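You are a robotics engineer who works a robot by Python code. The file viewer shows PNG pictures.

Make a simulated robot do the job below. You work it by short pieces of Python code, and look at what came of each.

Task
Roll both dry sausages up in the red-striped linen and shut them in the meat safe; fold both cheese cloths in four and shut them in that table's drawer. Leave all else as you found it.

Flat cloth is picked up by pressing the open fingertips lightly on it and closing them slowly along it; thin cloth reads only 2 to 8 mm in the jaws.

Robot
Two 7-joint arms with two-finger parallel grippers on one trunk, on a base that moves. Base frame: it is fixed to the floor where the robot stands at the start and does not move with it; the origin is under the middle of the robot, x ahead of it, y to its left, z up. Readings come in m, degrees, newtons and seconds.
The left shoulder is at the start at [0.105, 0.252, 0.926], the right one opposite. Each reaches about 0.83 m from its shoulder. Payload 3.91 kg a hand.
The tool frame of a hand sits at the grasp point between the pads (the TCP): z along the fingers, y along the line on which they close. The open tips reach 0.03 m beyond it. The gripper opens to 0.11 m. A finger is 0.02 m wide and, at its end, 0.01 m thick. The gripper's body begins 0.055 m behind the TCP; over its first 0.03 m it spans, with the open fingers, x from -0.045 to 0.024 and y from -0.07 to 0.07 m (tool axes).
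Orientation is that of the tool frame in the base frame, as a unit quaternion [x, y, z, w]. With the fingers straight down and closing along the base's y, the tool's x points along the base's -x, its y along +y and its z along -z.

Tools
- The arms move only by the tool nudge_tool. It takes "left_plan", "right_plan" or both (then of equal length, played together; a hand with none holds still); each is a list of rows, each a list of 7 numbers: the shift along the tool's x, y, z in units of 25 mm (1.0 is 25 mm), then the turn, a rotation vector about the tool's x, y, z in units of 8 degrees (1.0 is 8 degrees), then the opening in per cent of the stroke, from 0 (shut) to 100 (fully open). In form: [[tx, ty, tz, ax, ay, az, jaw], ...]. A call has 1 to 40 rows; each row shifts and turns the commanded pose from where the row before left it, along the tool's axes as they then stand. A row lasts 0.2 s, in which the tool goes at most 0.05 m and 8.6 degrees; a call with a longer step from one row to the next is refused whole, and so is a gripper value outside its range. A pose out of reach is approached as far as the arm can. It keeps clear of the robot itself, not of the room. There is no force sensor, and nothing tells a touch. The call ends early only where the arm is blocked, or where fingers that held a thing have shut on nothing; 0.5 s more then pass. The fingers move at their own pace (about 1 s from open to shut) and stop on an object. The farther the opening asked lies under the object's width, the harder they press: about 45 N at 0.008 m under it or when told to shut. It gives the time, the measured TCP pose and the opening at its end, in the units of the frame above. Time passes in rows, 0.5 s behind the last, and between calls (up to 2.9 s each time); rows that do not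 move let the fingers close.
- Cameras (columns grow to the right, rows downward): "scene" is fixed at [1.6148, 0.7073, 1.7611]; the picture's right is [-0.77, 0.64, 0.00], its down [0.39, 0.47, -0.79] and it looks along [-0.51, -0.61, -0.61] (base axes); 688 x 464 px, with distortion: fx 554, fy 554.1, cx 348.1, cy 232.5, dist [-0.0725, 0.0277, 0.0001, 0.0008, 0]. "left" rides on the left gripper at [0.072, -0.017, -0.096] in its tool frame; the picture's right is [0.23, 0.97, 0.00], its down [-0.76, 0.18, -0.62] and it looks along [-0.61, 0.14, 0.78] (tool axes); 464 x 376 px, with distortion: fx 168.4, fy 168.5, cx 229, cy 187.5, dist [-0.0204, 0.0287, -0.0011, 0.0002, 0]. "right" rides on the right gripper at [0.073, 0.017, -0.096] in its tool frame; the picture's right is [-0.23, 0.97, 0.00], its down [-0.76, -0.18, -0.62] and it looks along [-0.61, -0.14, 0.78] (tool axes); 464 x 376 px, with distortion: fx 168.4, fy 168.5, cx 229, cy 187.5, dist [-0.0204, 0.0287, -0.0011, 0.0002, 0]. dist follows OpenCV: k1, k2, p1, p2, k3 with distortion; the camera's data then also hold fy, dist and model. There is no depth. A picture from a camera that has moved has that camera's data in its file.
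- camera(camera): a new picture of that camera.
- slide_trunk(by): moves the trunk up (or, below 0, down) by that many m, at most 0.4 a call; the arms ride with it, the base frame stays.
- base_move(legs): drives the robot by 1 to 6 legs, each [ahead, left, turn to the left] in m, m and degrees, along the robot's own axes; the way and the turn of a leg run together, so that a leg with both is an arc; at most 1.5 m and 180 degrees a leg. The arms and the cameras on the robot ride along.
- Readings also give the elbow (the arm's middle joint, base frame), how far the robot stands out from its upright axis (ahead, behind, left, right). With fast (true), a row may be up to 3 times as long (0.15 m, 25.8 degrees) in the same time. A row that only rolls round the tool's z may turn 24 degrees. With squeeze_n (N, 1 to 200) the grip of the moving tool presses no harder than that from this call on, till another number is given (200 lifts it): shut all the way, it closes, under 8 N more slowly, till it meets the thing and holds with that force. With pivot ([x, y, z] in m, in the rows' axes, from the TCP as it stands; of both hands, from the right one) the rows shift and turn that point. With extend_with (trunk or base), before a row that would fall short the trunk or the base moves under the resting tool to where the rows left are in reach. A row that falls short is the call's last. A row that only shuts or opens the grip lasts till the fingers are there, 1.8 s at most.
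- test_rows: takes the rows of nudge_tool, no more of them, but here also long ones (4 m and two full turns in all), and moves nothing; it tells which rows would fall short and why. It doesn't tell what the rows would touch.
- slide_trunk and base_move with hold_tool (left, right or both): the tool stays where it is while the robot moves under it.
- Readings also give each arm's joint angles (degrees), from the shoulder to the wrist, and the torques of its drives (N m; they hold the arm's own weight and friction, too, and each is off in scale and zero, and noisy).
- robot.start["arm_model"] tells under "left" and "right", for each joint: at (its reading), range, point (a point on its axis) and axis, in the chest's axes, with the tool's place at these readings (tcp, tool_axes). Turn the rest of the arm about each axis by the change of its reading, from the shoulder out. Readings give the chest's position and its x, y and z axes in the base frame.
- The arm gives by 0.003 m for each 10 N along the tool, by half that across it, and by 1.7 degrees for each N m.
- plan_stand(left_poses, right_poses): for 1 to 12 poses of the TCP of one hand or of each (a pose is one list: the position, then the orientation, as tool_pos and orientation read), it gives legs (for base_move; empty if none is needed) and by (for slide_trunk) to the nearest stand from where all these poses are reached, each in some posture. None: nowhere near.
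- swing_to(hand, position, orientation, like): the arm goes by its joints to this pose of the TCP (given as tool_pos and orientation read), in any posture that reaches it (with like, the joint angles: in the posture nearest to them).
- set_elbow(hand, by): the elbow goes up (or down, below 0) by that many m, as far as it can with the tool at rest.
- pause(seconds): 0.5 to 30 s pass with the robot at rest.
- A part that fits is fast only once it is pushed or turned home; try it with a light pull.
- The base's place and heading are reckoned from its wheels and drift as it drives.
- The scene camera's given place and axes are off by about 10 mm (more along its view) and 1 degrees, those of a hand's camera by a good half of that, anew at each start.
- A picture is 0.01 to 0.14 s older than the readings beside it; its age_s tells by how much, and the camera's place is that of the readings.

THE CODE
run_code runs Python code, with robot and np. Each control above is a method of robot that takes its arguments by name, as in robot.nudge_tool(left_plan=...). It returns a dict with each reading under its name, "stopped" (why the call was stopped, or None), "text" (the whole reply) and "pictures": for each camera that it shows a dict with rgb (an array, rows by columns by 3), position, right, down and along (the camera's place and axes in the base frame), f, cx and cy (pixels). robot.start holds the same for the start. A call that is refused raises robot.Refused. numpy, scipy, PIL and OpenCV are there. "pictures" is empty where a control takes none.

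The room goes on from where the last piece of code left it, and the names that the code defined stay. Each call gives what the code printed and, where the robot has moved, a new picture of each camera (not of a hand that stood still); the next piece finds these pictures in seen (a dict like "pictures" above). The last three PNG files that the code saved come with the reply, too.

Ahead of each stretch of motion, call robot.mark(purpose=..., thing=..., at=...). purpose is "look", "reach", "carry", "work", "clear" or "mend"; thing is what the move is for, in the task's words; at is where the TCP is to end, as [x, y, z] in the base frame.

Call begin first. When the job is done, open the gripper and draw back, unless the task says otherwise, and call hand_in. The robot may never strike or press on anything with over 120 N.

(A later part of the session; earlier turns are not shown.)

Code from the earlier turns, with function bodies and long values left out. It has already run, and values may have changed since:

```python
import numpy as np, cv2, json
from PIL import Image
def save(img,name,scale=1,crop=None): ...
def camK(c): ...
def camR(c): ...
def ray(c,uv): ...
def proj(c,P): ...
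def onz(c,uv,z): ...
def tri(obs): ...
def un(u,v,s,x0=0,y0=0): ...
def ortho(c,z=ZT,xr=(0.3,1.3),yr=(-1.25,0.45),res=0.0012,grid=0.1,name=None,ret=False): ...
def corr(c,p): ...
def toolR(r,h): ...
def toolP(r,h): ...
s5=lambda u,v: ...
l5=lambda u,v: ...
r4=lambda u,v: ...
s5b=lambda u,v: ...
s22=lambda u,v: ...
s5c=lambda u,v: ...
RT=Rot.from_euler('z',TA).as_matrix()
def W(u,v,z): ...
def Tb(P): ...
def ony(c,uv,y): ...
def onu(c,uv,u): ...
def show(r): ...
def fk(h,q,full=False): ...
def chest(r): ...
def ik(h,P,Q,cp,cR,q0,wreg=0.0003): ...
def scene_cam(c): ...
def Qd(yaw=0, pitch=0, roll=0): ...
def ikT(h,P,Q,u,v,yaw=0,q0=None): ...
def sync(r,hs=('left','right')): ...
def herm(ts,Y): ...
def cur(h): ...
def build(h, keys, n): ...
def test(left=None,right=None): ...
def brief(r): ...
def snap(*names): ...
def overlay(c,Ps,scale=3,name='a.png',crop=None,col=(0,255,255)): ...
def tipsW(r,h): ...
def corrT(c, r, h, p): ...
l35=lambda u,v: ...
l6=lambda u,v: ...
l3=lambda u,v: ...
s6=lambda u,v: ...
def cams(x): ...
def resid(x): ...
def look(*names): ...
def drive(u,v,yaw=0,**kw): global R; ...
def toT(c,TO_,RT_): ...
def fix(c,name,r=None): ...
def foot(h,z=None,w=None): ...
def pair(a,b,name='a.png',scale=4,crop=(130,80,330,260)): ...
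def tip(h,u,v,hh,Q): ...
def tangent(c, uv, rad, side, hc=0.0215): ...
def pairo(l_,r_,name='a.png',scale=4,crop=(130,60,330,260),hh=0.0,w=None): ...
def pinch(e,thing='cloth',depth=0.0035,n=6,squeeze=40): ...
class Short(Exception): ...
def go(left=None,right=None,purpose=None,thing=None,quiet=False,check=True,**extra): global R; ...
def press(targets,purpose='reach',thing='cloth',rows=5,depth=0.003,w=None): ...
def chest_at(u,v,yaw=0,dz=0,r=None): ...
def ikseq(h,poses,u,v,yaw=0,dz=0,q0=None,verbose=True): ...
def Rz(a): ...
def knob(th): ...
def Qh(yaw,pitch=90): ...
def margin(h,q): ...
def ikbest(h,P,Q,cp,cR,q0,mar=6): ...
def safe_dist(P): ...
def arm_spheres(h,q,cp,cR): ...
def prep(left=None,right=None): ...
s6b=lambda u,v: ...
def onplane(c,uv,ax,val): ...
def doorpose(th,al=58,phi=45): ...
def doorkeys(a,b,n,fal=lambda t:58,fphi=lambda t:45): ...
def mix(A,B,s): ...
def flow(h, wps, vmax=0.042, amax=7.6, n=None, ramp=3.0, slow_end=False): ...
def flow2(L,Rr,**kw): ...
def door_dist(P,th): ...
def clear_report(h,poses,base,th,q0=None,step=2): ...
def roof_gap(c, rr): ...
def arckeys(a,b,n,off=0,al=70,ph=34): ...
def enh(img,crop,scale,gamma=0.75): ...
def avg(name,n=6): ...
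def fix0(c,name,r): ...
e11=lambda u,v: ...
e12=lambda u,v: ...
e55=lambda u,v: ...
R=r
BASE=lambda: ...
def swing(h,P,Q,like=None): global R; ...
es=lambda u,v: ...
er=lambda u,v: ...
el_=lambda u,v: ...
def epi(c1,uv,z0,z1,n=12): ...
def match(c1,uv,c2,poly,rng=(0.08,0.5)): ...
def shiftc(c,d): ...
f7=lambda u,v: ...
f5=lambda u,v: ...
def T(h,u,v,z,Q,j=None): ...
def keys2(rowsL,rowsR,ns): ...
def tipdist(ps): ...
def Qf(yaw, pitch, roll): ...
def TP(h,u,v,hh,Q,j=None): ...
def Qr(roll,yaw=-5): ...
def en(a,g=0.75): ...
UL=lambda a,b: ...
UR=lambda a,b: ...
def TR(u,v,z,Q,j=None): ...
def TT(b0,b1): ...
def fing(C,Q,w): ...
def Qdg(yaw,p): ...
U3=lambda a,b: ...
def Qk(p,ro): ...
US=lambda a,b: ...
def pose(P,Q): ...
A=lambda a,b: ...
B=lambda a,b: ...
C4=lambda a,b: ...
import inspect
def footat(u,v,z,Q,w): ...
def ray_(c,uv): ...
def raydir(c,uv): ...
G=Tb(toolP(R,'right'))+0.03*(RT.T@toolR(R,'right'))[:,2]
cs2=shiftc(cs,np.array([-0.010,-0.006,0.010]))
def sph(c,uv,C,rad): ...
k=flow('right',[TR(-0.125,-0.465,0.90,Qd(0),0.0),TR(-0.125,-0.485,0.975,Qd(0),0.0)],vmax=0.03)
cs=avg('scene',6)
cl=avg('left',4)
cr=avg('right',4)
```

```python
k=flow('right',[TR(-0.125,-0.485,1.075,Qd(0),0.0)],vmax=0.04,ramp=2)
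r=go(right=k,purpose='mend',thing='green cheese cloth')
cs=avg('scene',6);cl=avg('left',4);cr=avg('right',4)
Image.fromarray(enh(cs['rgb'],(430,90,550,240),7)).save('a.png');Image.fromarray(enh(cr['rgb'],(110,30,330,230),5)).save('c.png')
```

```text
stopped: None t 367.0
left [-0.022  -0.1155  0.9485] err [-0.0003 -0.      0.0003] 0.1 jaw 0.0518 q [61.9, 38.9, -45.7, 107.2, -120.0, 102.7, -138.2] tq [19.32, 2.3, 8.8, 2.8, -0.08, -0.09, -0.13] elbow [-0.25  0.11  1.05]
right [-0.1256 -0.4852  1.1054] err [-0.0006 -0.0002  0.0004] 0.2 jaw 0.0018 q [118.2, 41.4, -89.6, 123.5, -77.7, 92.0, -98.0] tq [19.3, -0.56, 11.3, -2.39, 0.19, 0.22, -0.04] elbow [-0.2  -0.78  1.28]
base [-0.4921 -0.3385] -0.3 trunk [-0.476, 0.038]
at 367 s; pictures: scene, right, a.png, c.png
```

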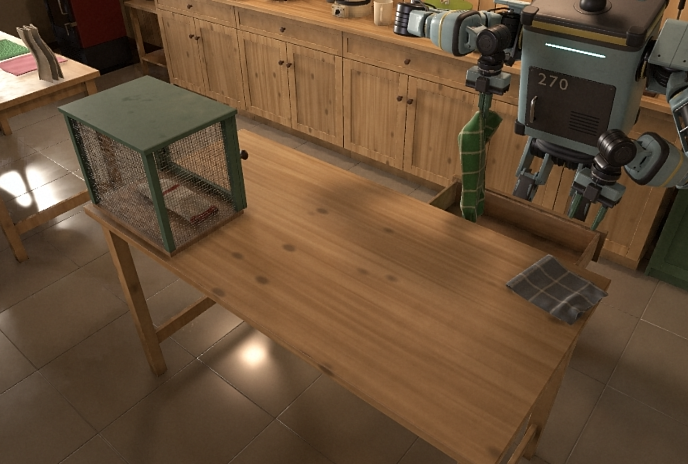

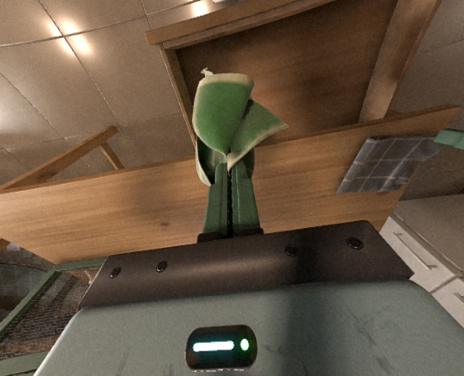

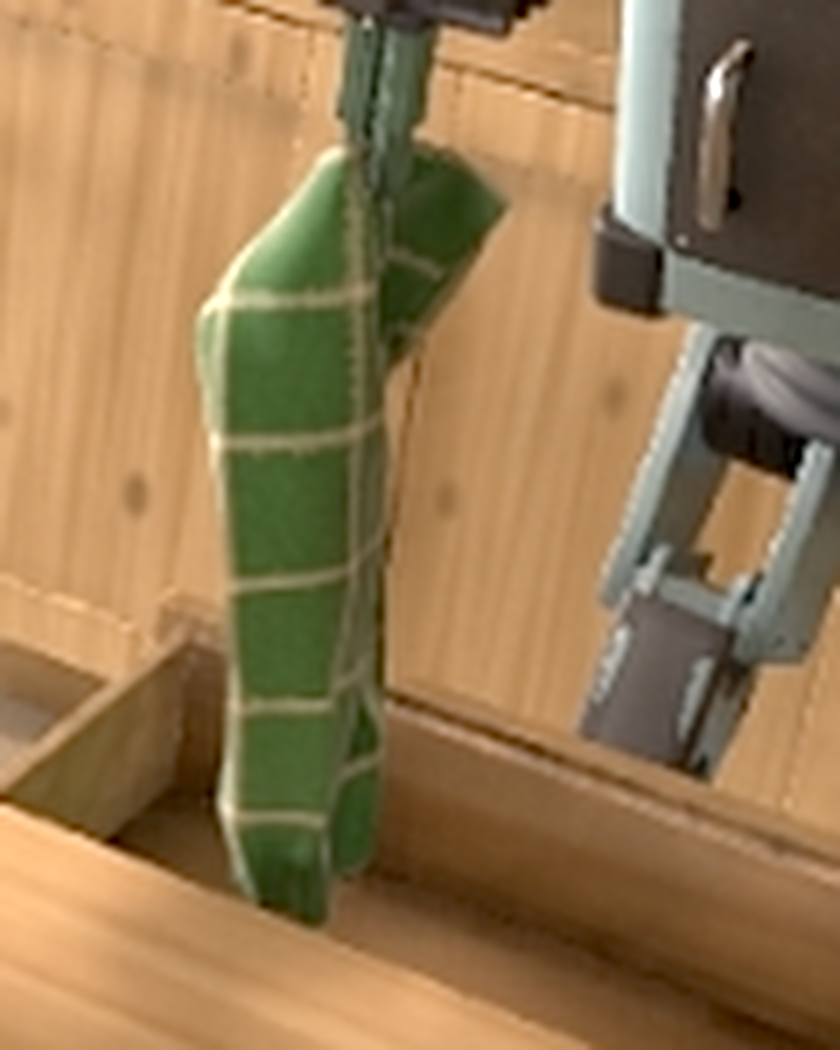

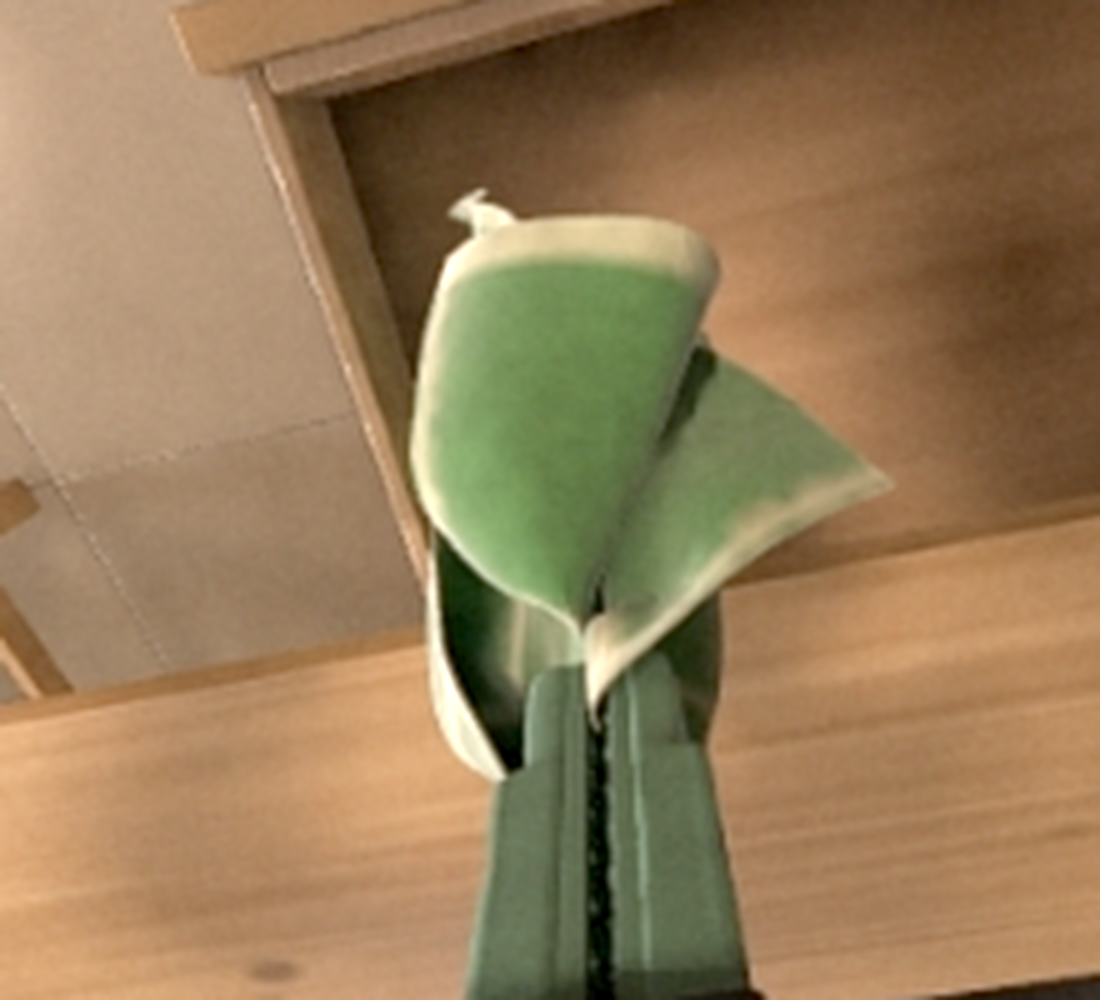

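```python
cs=avg('scene',24);cl=avg('left',6);cr=avg('right',12)
Image.fromarray(enh(cs['rgb'],(450,165,500,230),16,0.7)).save('a.png');save(cl['rgb'],'b.png',2);Image.fromarray(enh(cr['rgb'],(180,50,260,110),12)).save('c.png')
print(cs['right'],cs['down'],cs['along'],cs['position'])
```

```text
[-0.6197  0.7848  0.0001] [ 0.4726  0.3733 -0.7983] [-0.6266 -0.4946 -0.6022] [1.2673 0.1224 1.7568]
at 369 s; pictures: a.png, b.png, c.png
```

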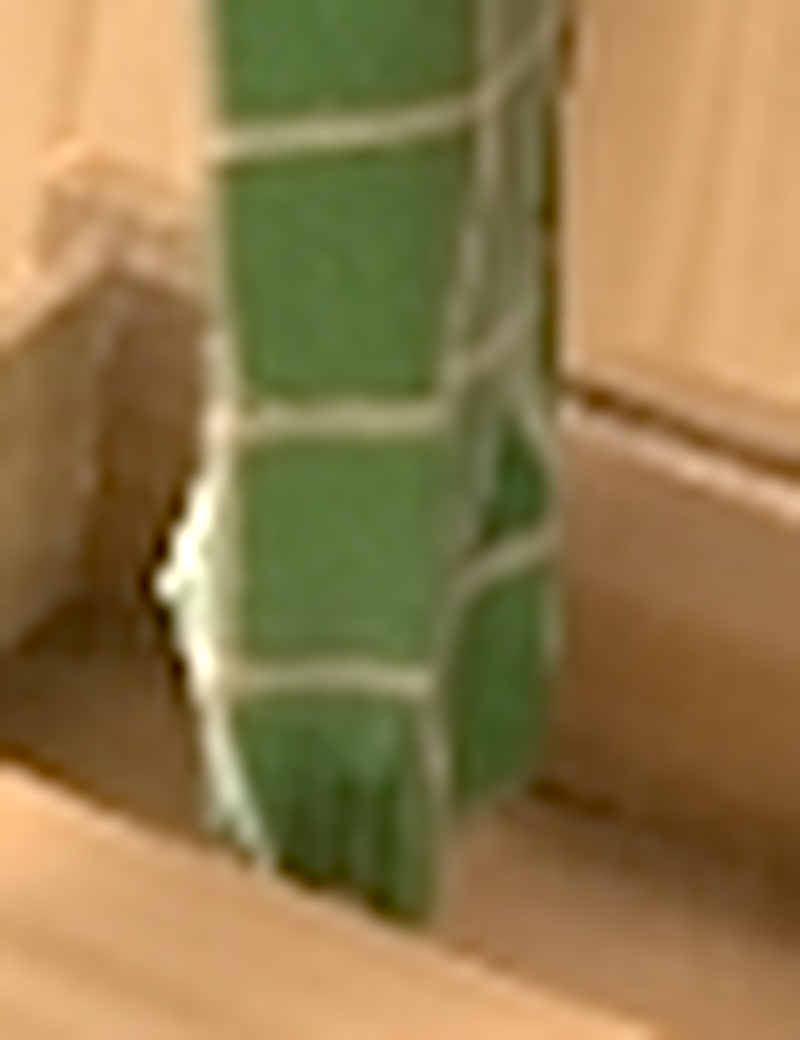

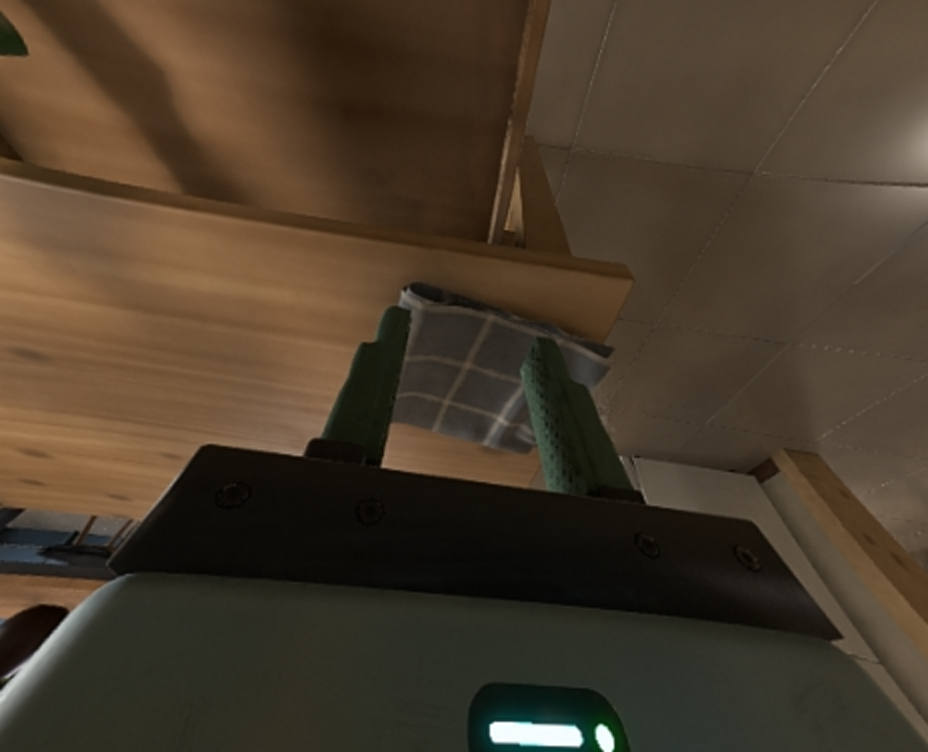

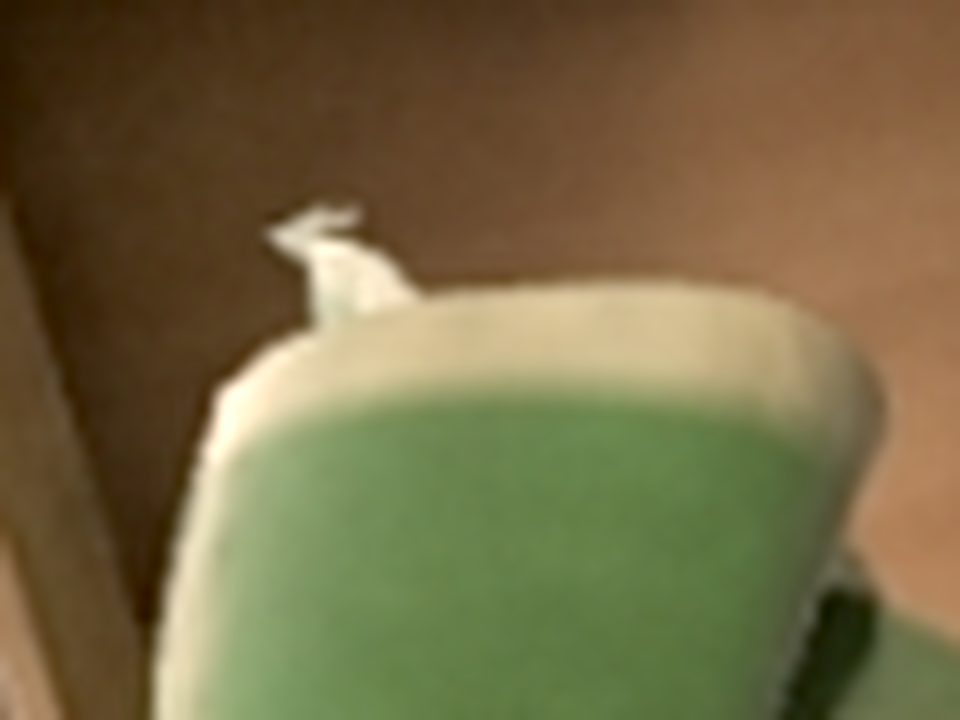

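```python
cs2=shiftc(cs,np.array([-0.010,-0.006,0.010]))
print('white tip',tri([(cs2,un(165,585,16,450,165)),(cr,un(268,235,12,180,50))]))
print('left-cam tip vs scene bottom',tri([(cs2,un(425,920,16,450,165)),(shiftc(cl,[0.003,-0.006,0.006]),(12,27))]))
for nm,uv in dict(bottom_ridge=(425,920),bottom_near=(530,780),bottom_far=(225,830),s5ridge=(430,685),s5near=(555,535),s4ridge=(440,410)).items():
    p=un(*uv,16,450,165);print(nm,[onplane(cs2,p,1,v).round(3) for v in(-0.46,-0.49,-0.52)])
Image.fromarray(enh(cl['rgb'],(0,0,60,60),12)).save('b.png')
```

```text
white tip (array([-0.1894, -0.5396,  0.7331]), [0.0069, 0.0069])
left-cam tip vs scene bottom (array([-0.0688, -0.426 ,  0.7648]), [0.0033, 0.0033])
bottom_ridge [array([-0.147, -0.46 ,  0.709]), array([-0.22 , -0.49 ,  0.654]), array([-0.293, -0.52 ,  0.599])]
bottom_near [array([-0.19, -0.46,  0.72]), array([-0.265, -0.49 ,  0.666]), array([-0.34 , -0.52 ,  0.611])]
bottom_far [array([-0.042, -0.46 ,  0.79 ]), array([-0.11 , -0.49 ,  0.739]), array([-0.177, -0.52 ,  0.688])]
s5ridge [array([-0.129, -0.46 ,  0.776]), array([-0.201, -0.49 ,  0.725]), array([-0.274, -0.52 ,  0.673])]
s5near [array([-0.18 , -0.46 ,  0.786]), array([-0.255, -0.49 ,  0.735]), array([-0.33 , -0.52 ,  0.684])]
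s4ridge [array([-0.112, -0.46 ,  0.85 ]), array([-0.183, -0.49 ,  0.802]), array([-0.254, -0.52 ,  0.754])]
at 369 s; pictures: b.png
```

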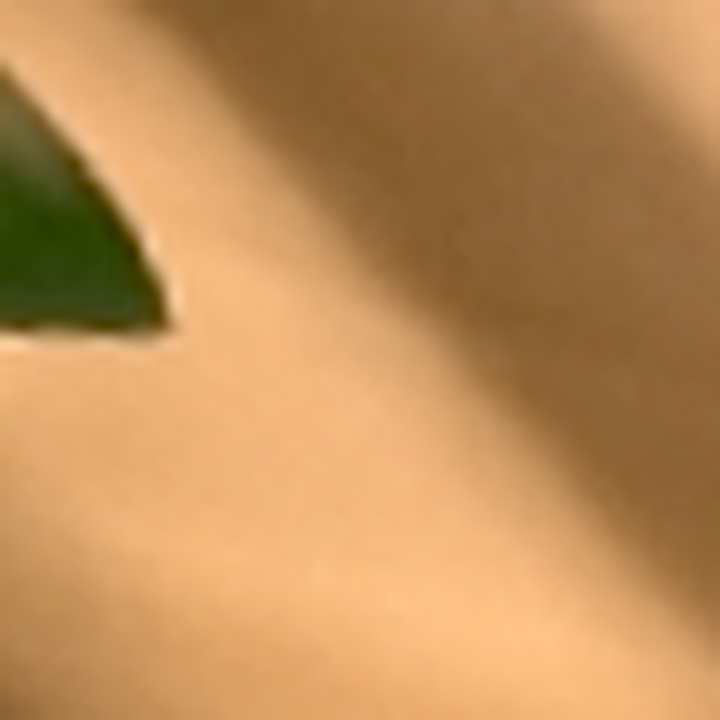

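```python
robot.mark(purpose='carry',thing='green cheese cloth',at=[float(a) for a in W(-0.125,-0.39,1.105)])
r=drive(-0.490,-0.242,0)
k=flow('right',[TR(-0.125,-0.30,1.06,Qd(0),0.0),TR(-0.125,-0.245,1.03,Qd(0),0.0)],vmax=0.03)
test(right=k)
```

```text
stopped: None t 371.2
left [-0.0227 -0.0146  0.9482] err [0. 0. 0.] 0.0 jaw 0.0518 q [61.9, 38.9, -45.7, 107.2, -120.0, 102.7, -138.2] tq [19.66, 2.28, 8.63, 2.82, -0.05, -0.13, -0.12] elbow [-0.25  0.21  1.05]
right [-0.1244 -0.385   1.1052] err [0. 0. 0.] 0.0 jaw 0.0018 q [118.2, 41.5, -89.6, 123.6, -77.7, 92.0, -98.0] tq [19.01, -0.58, 10.92, -2.17, 0.06, 0.21, 0.01] elbow [-0.19 -0.69  1.28]
base [-0.4869 -0.2375] 0.3 trunk [-0.476, 0.039]
every row is in reach
at 371 s; pictures: scene, right, left
```

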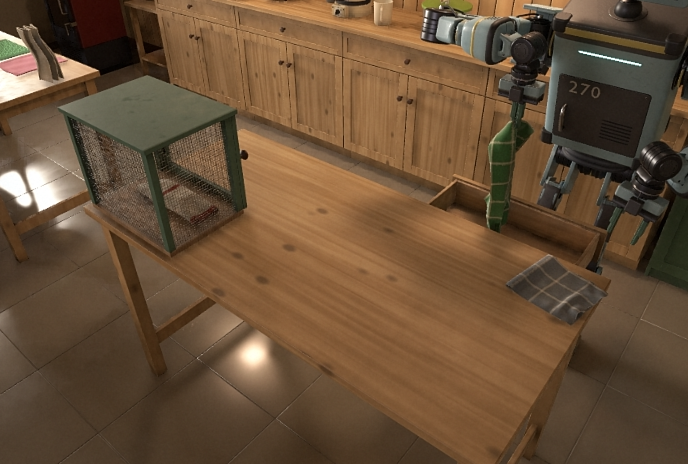

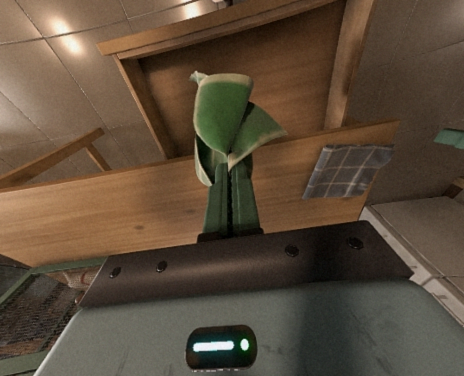

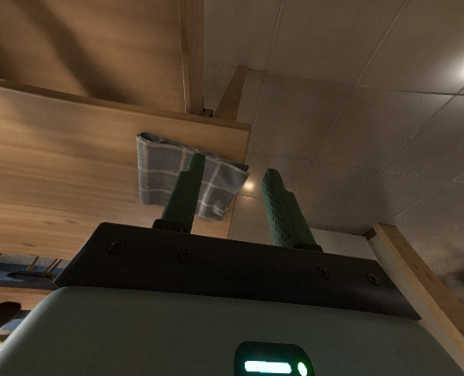

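```python
r=go(right=k,purpose='carry',thing='green cheese cloth')
cs=avg('scene',8);cl=avg('left',6);cr=avg('right',4)
Image.fromarray(enh(cs['rgb'],(490,110,610,270),6)).save('a.png');Image.fromarray(enh(cl['rgb'],(0,0,260,200),4)).save('b.png')
ortho(cr,z=0.675,xr=(-0.30,0.05),yr=(-0.65,-0.05),res=0.0006,grid=0.05,name='c.png')
```

```text
stopped: None t 374.4
left [-0.0227 -0.0148  0.9484] err [-0.     -0.0002  0.0002] 0.0 jaw 0.0518 q [61.7, 38.9, -45.8, 107.0, -120.1, 102.5, -138.3] tq [19.34, 2.68, 8.58, 3.07, -0.07, -0.19, -0.08] elbow [-0.25  0.21  1.05]
right [-0.1247 -0.2449  1.0601] err [0.0003 0.0001 0.0001] 0.1 jaw 0.0018 q [113.6, 16.5, -93.0, 110.7, -83.3, 86.7, -85.9] tq [20.47, 0.23, 12.06, -0.88, -0.07, -0.06, 0.01] elbow [-0.13 -0.55  1.26]
base [-0.487  -0.2372] 0.3 trunk [-0.476, 0.039]
at 375 s; pictures: scene, right, a.png, b.png, c.png
```

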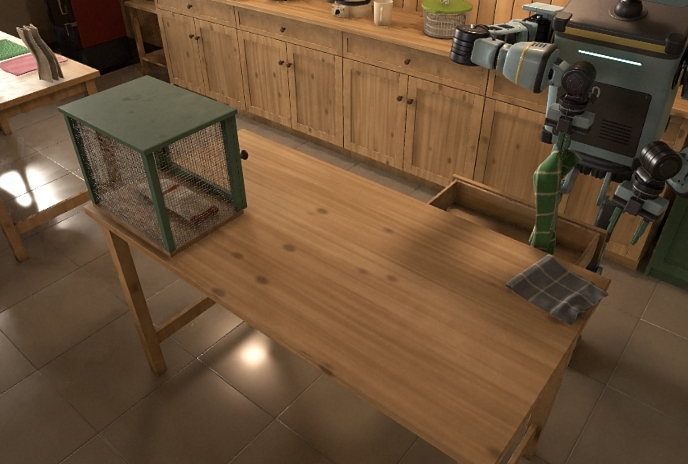

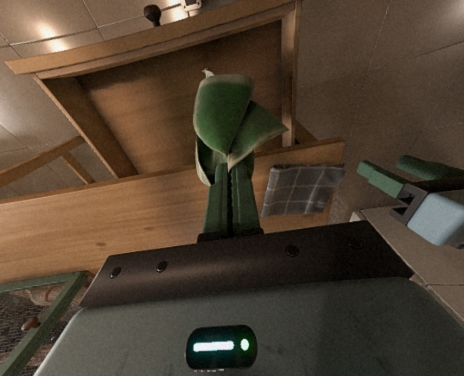

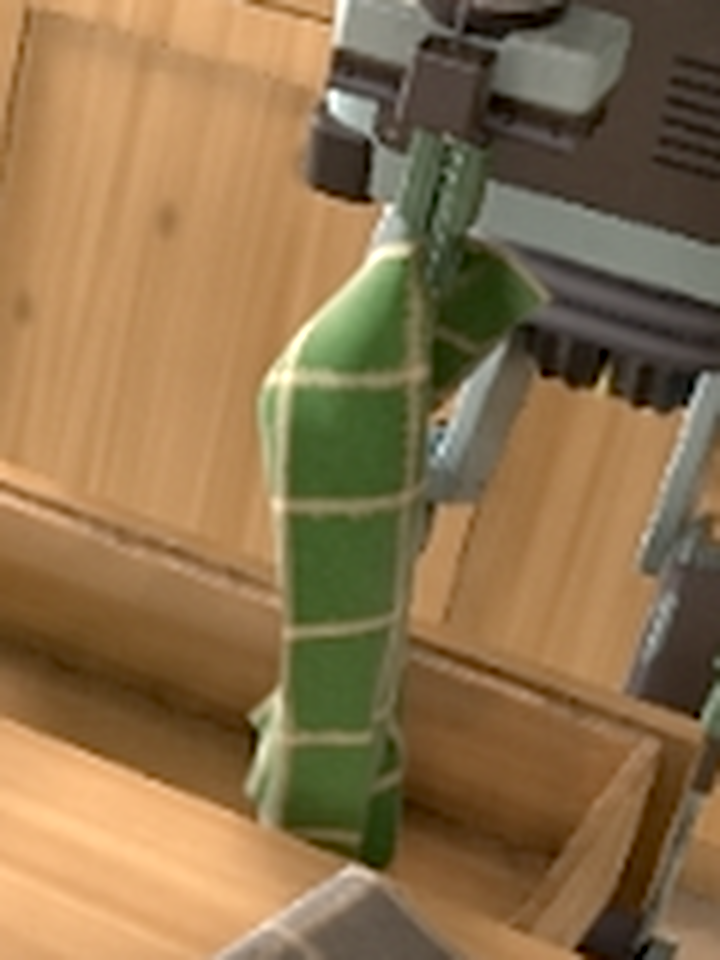

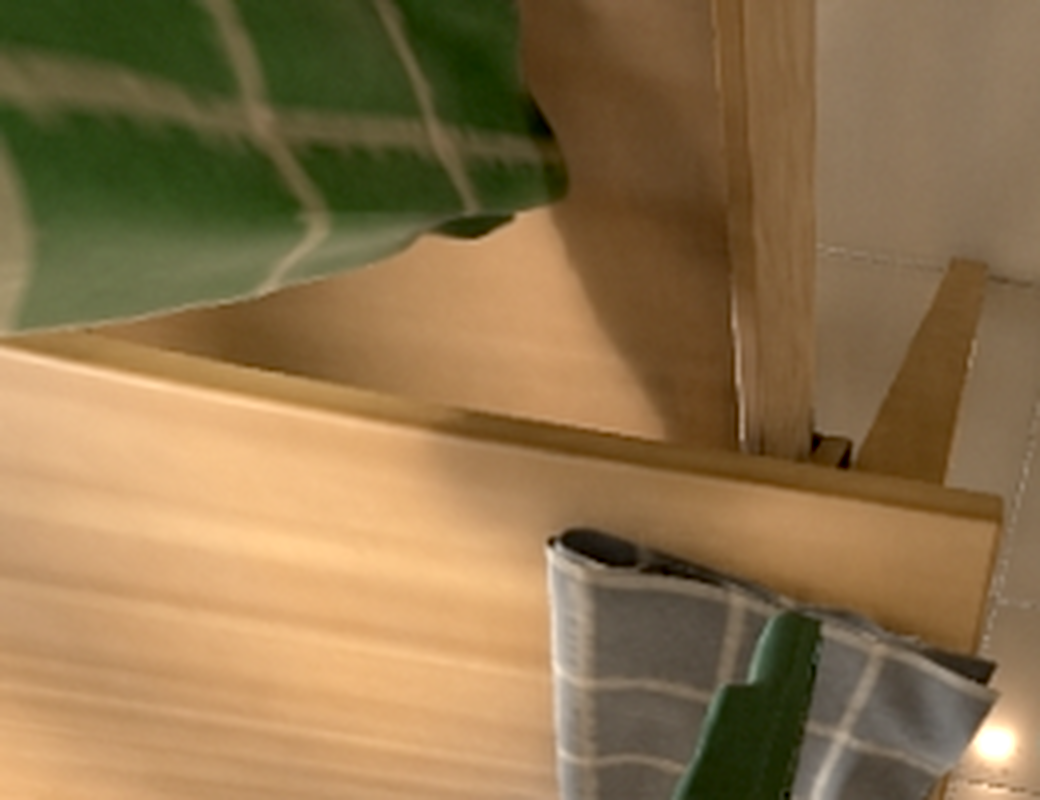

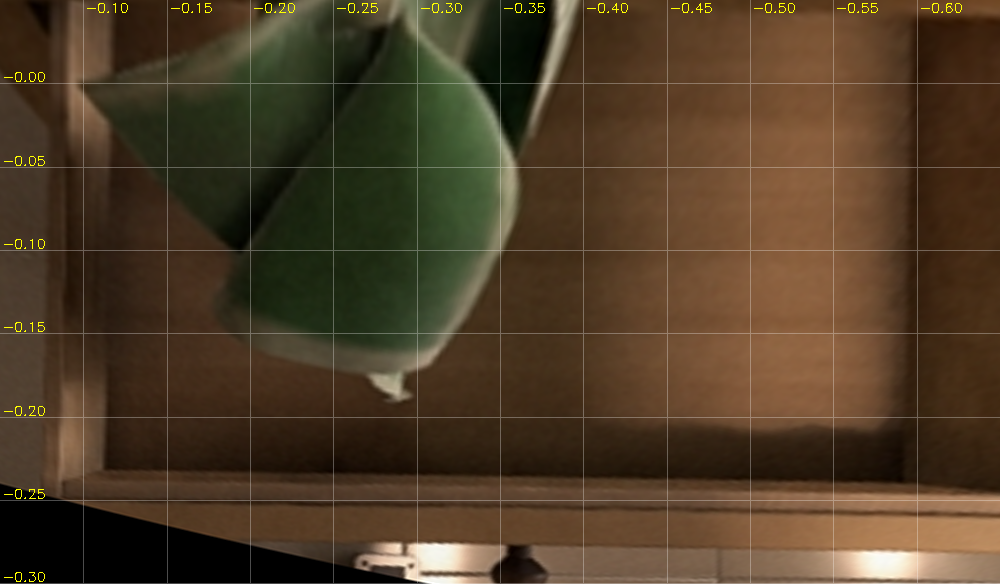

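```python
k=flow('right',[TR(-0.125,-0.27,0.998,Qd(0),0.0),TR(-0.125,-0.35,0.935,Qd(0),0.0),TR(-0.125,-0.46,0.865,Qd(0),0.0),TR(-0.125,-0.565,0.822,Qd(0),0.0)],vmax=0.028)
r=go(right=k,purpose='work',thing='green cheese cloth')
cs=avg('scene',6);cl=avg('left',6);cr=avg('right',6)
Image.fromarray(enh(cr['rgb'],(150,0,464,230),4)).save('a.png');Image.fromarray(enh(cs['rgb'],(410,130,620,300),5)).save('b.png')
c=dict(cr);c['rgb']=(np.clip(cr['rgb']/255.*1.6,0,1)**0.8*255).astype(np.uint8)
ortho(c,z=0.680,xr=(-0.30,0.05),yr=(-0.65,-0.05),res=0.0006,grid=0.05,name='c.png')
```

```text
stopped: None t 380.5
left [-0.0227 -0.0148  0.9484] err [-0.     -0.0002  0.0002] 0.0 jaw 0.0518 q [61.8, 38.9, -45.8, 107.1, -120.0, 102.6, -138.2] tq [19.64, 1.84, 8.51, 2.83, -0.12, -0.07, -0.09] elbow [-0.25  0.21  1.05]
right [-0.1248 -0.5652  0.8514] err [ 0.0002 -0.0002 -0.0006] 0.3 jaw 0.0018 q [97.3, 65.1, -113.9, 116.9, -109.0, 64.1, -122.8] tq [14.62, 1.38, 9.72, 1.76, -0.04, 0.08, 0.01] elbow [-0.29 -0.78  1.18]
base [-0.487  -0.2372] 0.3 trunk [-0.476, 0.039]
at 381 s; pictures: scene, right, a.png, b.png, c.png
```

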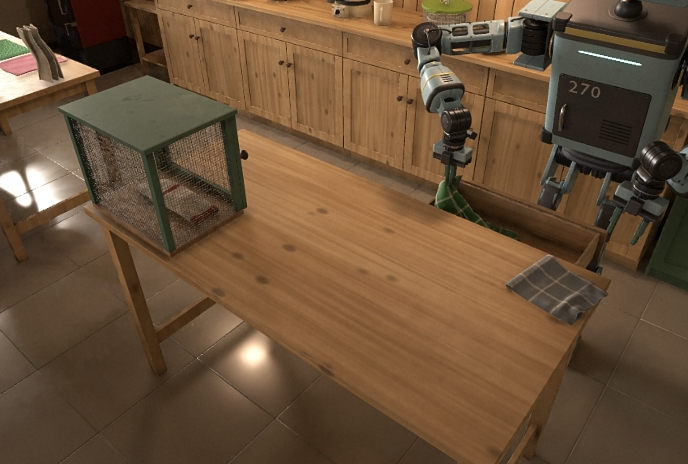

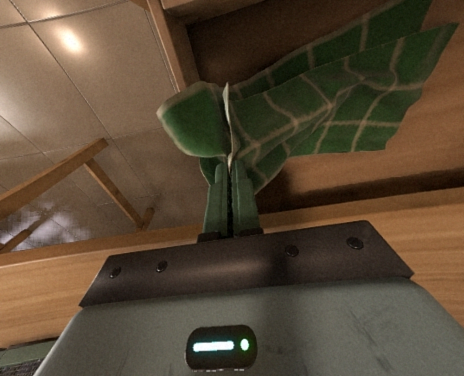

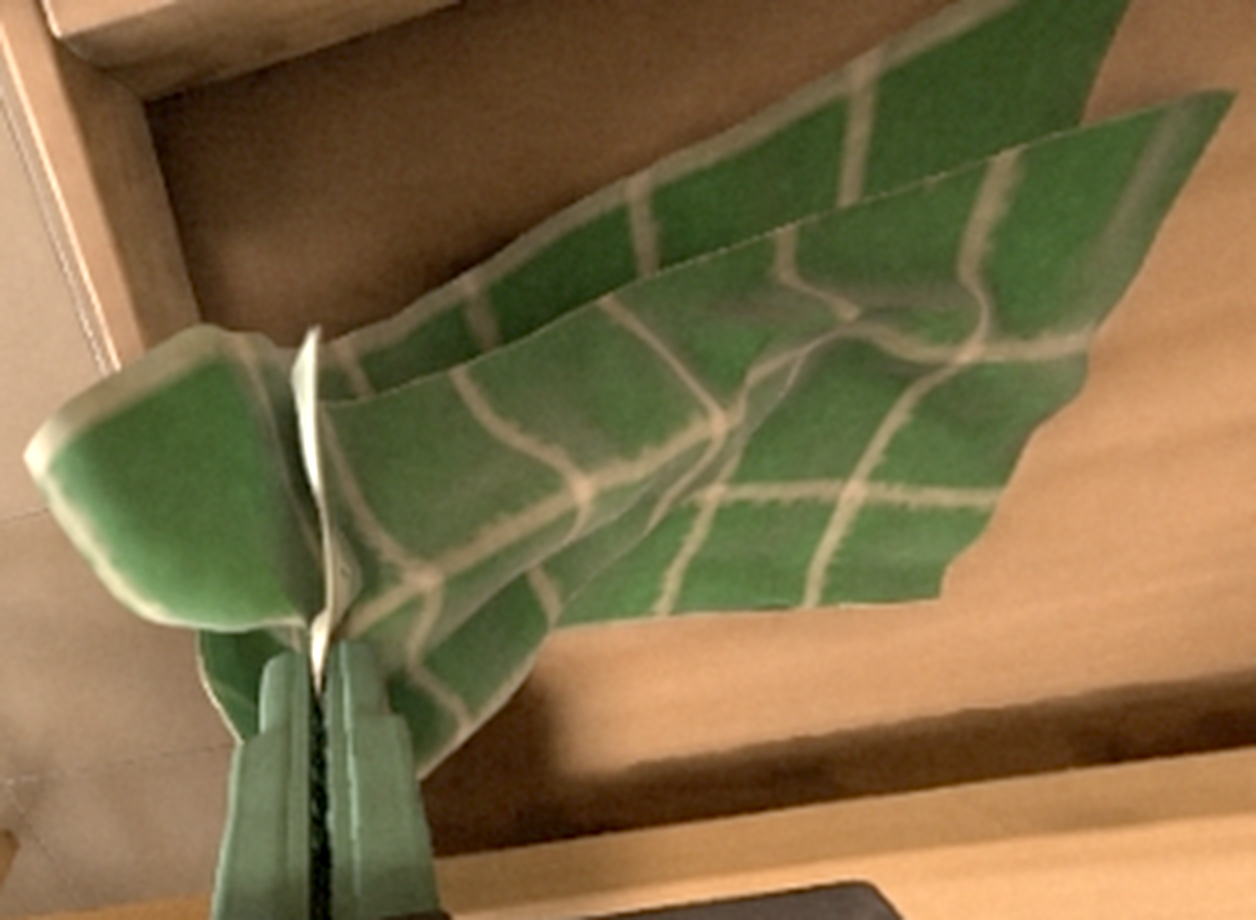

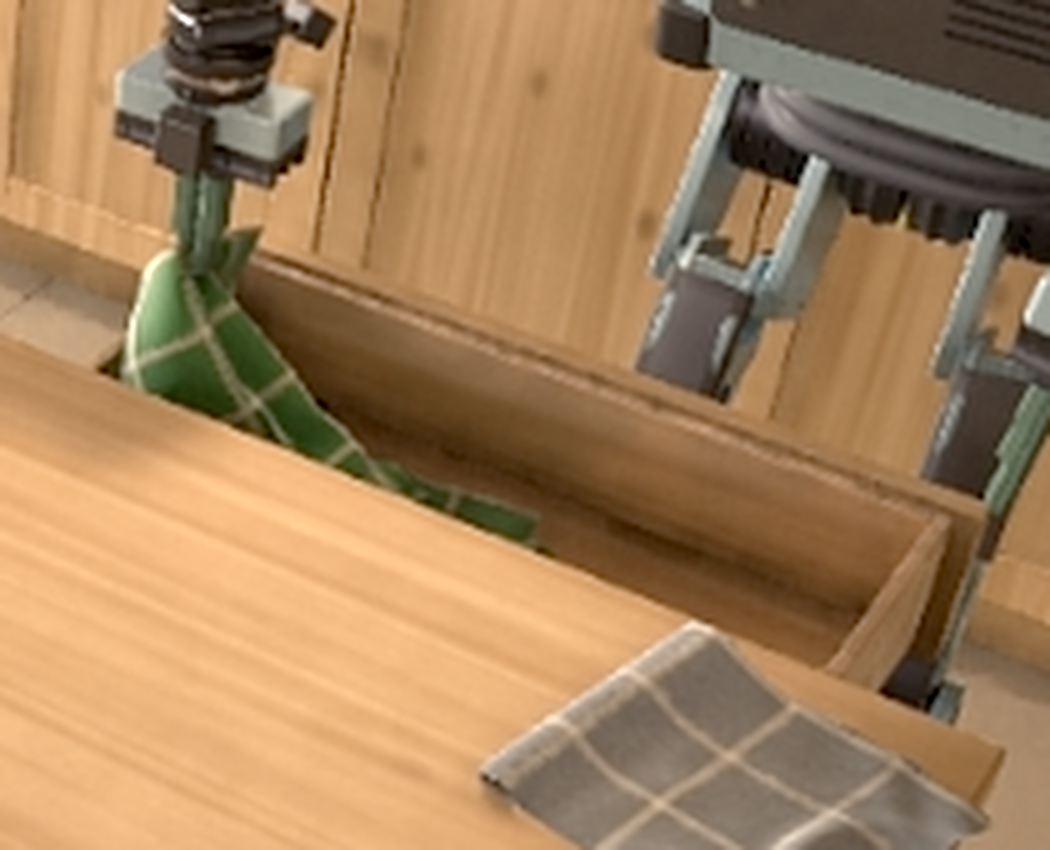

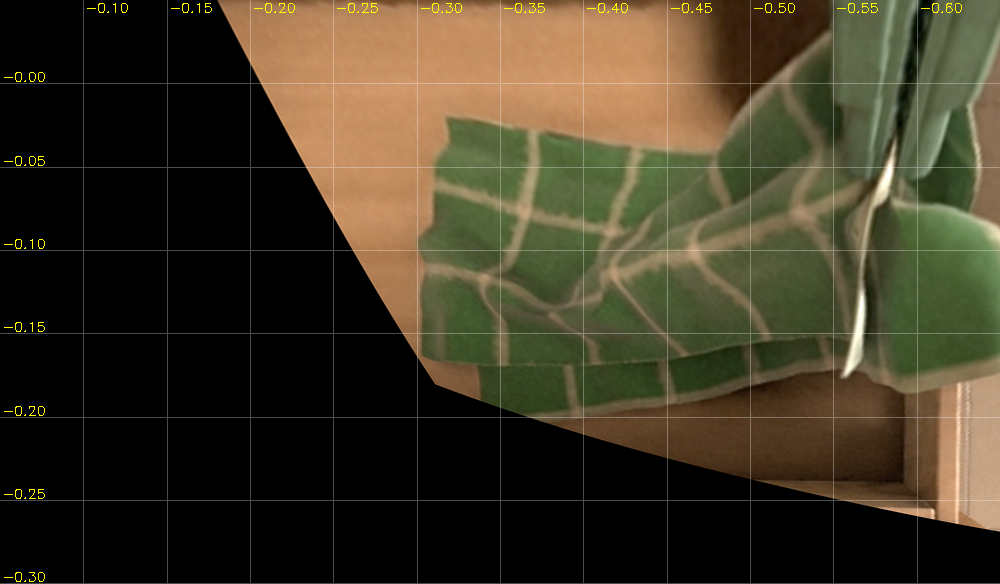

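```python
k=flow('right',[TR(-0.122,-0.553,0.795,Qd(0),0.0),TR(-0.120,-0.535,0.775,Qd(0),0.0)],vmax=0.015,ramp=2)
r=go(right=k,purpose='work',thing='green cheese cloth')
def drawpic(name='c.png',h='right',z=0.680,g=1.6,xr=(-0.26,0.04),yr=(-0.62,-0.10),res=0.0005):
    c=avg(h,6);c2=dict(c);c2['rgb']=(np.clip(c['rgb']/255.*g,0,1)**0.8*255).astype(np.uint8)
    ortho(c2,z=z,xr=xr,yr=yr,res=res,grid=0.05,name=name);return c
cr=drawpic();cs=avg('scene',6)
Image.fromarray(enh(cr['rgb'],(150,0,464,230),4)).save('a.png');Image.fromarray(enh(cs['rgb'],(410,130,620,300),5)).save('b.png')
```

```text
stopped: None t 382.4
left [-0.0228 -0.0149  0.9485] err [-0.0001 -0.0003  0.0003] 0.1 jaw 0.0518 q [61.8, 38.9, -45.8, 107.1, -120.0, 102.6, -138.2] tq [18.7, 2.34, 8.64, 2.6, -0.06, -0.14, -0.09] elbow [-0.25  0.21  1.05]
right [-0.1192 -0.5353  0.8047] err [ 0.0008 -0.0003 -0.0003] 0.3 jaw 0.0018 q [91.1, 57.6, -114.1, 111.7, -113.7, 59.7, -117.4] tq [15.87, 2.12, 9.63, 2.13, -0.13, 0.0, 0.03] elbow [-0.26 -0.75  1.16]
base [-0.487  -0.2372] 0.3 trunk [-0.476, 0.039]
at 383 s; pictures: scene, right, c.png, a.png, b.png
```

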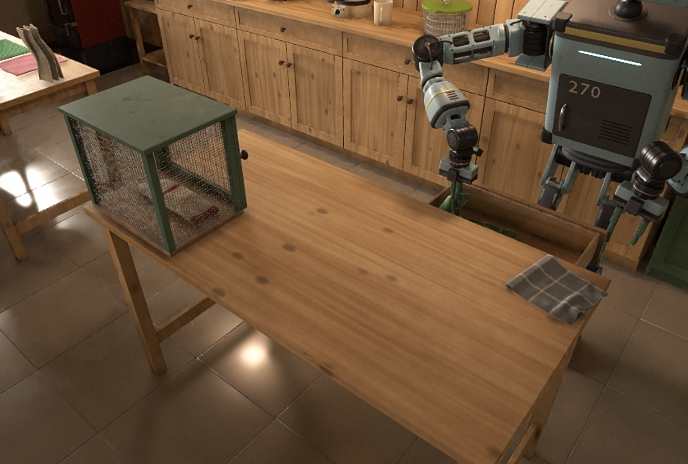

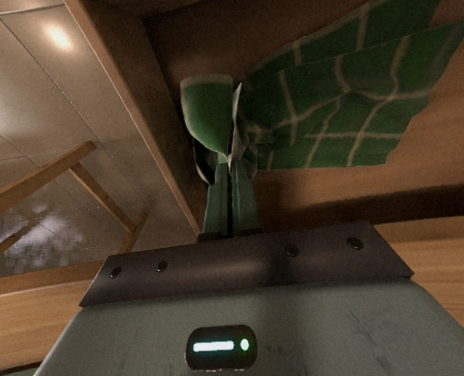

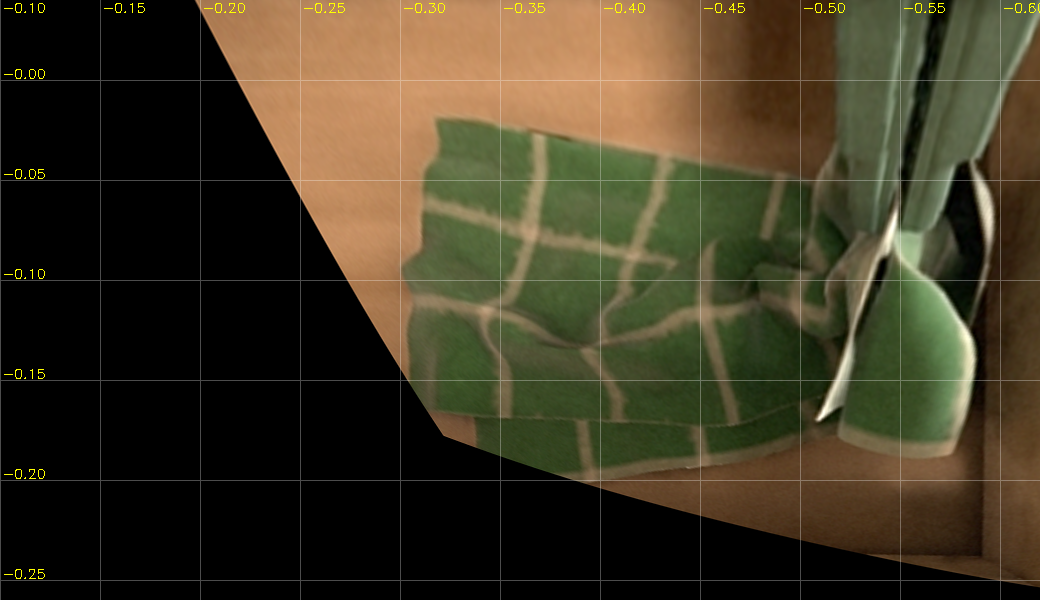

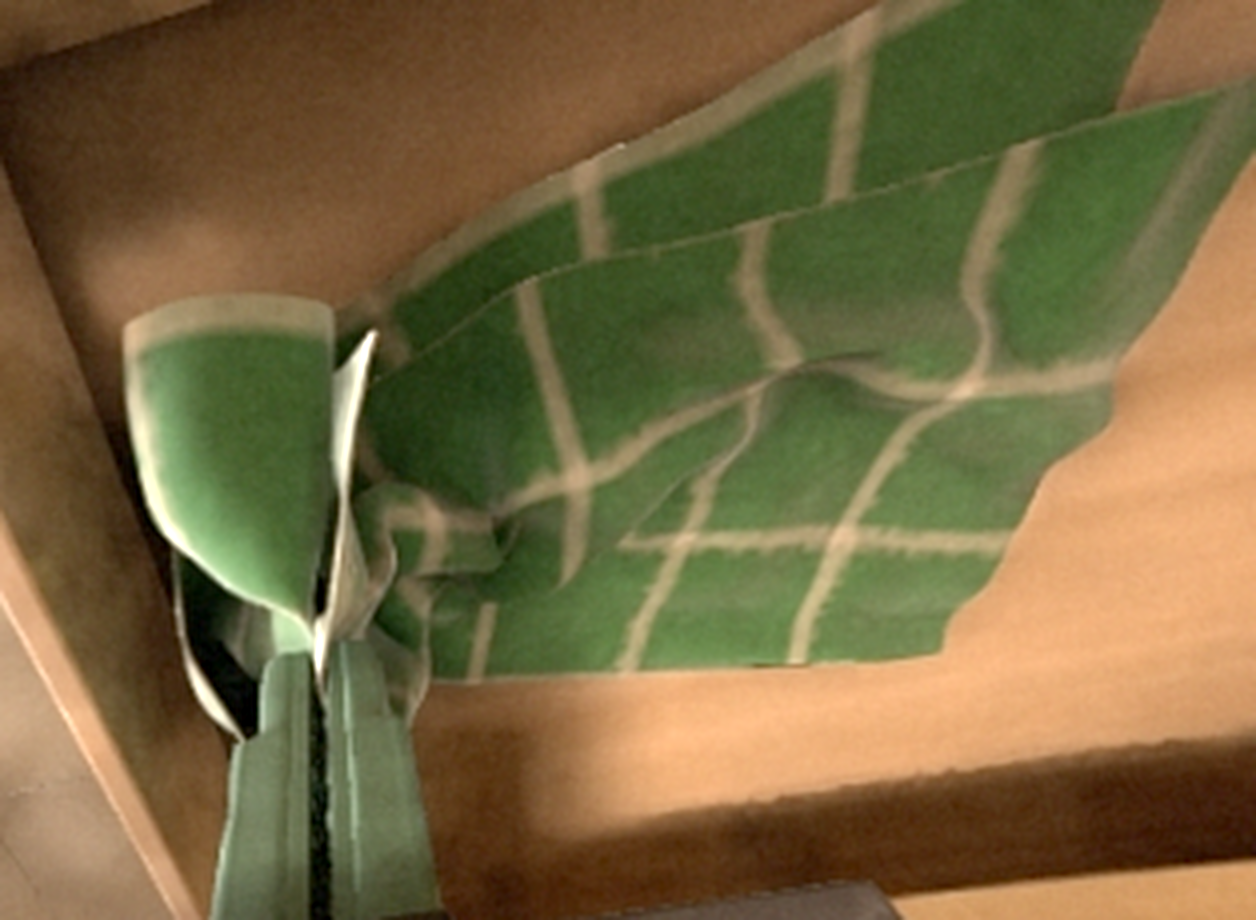

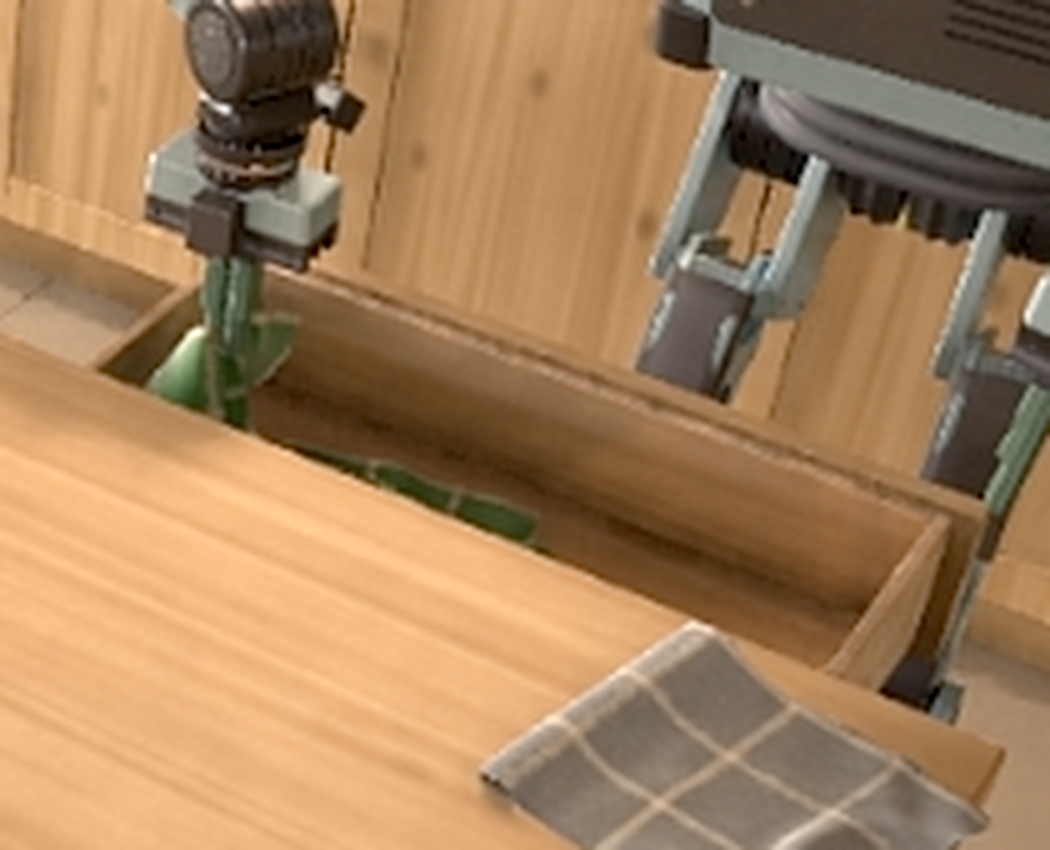

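```python
for ro in (-35,-40,-45):
    Q=Qd(90,0,ro)
    k=flow('left',[TR(-0.09,-0.16,0.90,Qd(45,0,-12),0.052),TR(-0.105,-0.36,0.80,Qd(85,0,ro+6),0.052),TR(-0.102,-0.462,0.72,Q,0.052),TR(-0.102,-0.465,0.675,Q,0.052)])
    print(ro,len(k));test(left=k)
```

```text
-35 20
left hand would fall short: row 20 (row 20: the arm would meet the robot's body; short by 0.007 m and 0.0 degrees; the last pose is in reach with the trunk moved by -0.05 m; with extend_with the robot looks for a place from which the rows are in reach)
-40 20
every row is in reach
-45 20
every row is in reach
at 383 s; pictures: scene
```

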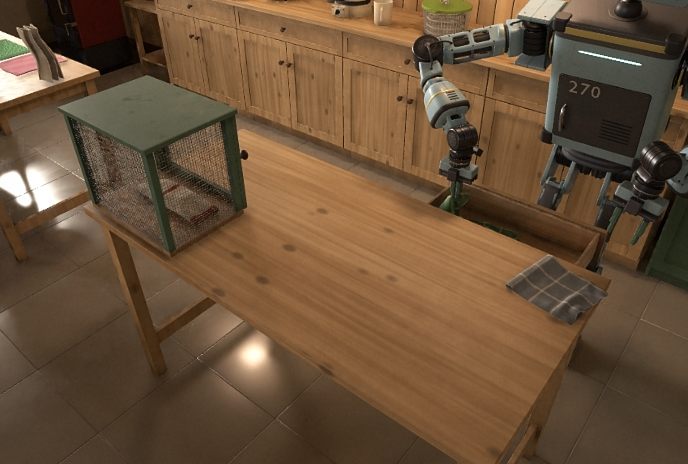

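```python
QS=Qd(90,0,-42)
k=flow('left',[TR(-0.09,-0.16,0.90,Qd(45,0,-12),0.052),TR(-0.105,-0.35,0.80,Qd(85,0,-36),0.052),TR(-0.102,-0.445,0.725,QS,0.052)])
r=go(left=k,purpose='mend',thing='green cheese cloth')
cl=drawpic('c.png','left',z=0.675,xr=(-0.24,0.02),yr=(-0.60,-0.28),res=0.0004)
save((np.clip(cl['rgb']/255.*1.6,0,1)**0.8*255).astype(np.uint8),'a.png',2.5)
cr=drawpic('b.png')
```

```text
stopped: None t 387.0
left [-0.1021 -0.4258  0.7472] err [-0.0001 -0.0009 -0.0001] 0.3 jaw 0.0518 q [43.8, -9.4, -56.0, 61.6, -132.3, 53.8, -48.3] tq [15.28, -5.73, 2.65, 5.82, 0.27, -0.42, -0.08] elbow [-0.29 -0.06  0.94]
right [-0.1197 -0.5353  0.8052] err [ 0.0003 -0.0003  0.0002] 0.3 jaw 0.0018 q [92.8, 57.3, -116.0, 111.9, -113.4, 58.9, -116.9] tq [15.91, 2.41, 9.43, 2.36, 0.06, 0.02, -0.04] elbow [-0.26 -0.75  1.16]
base [-0.487  -0.2372] 0.3 trunk [-0.476, 0.039]
at 387 s; pictures: scene, left, c.png, a.png, b.png
```

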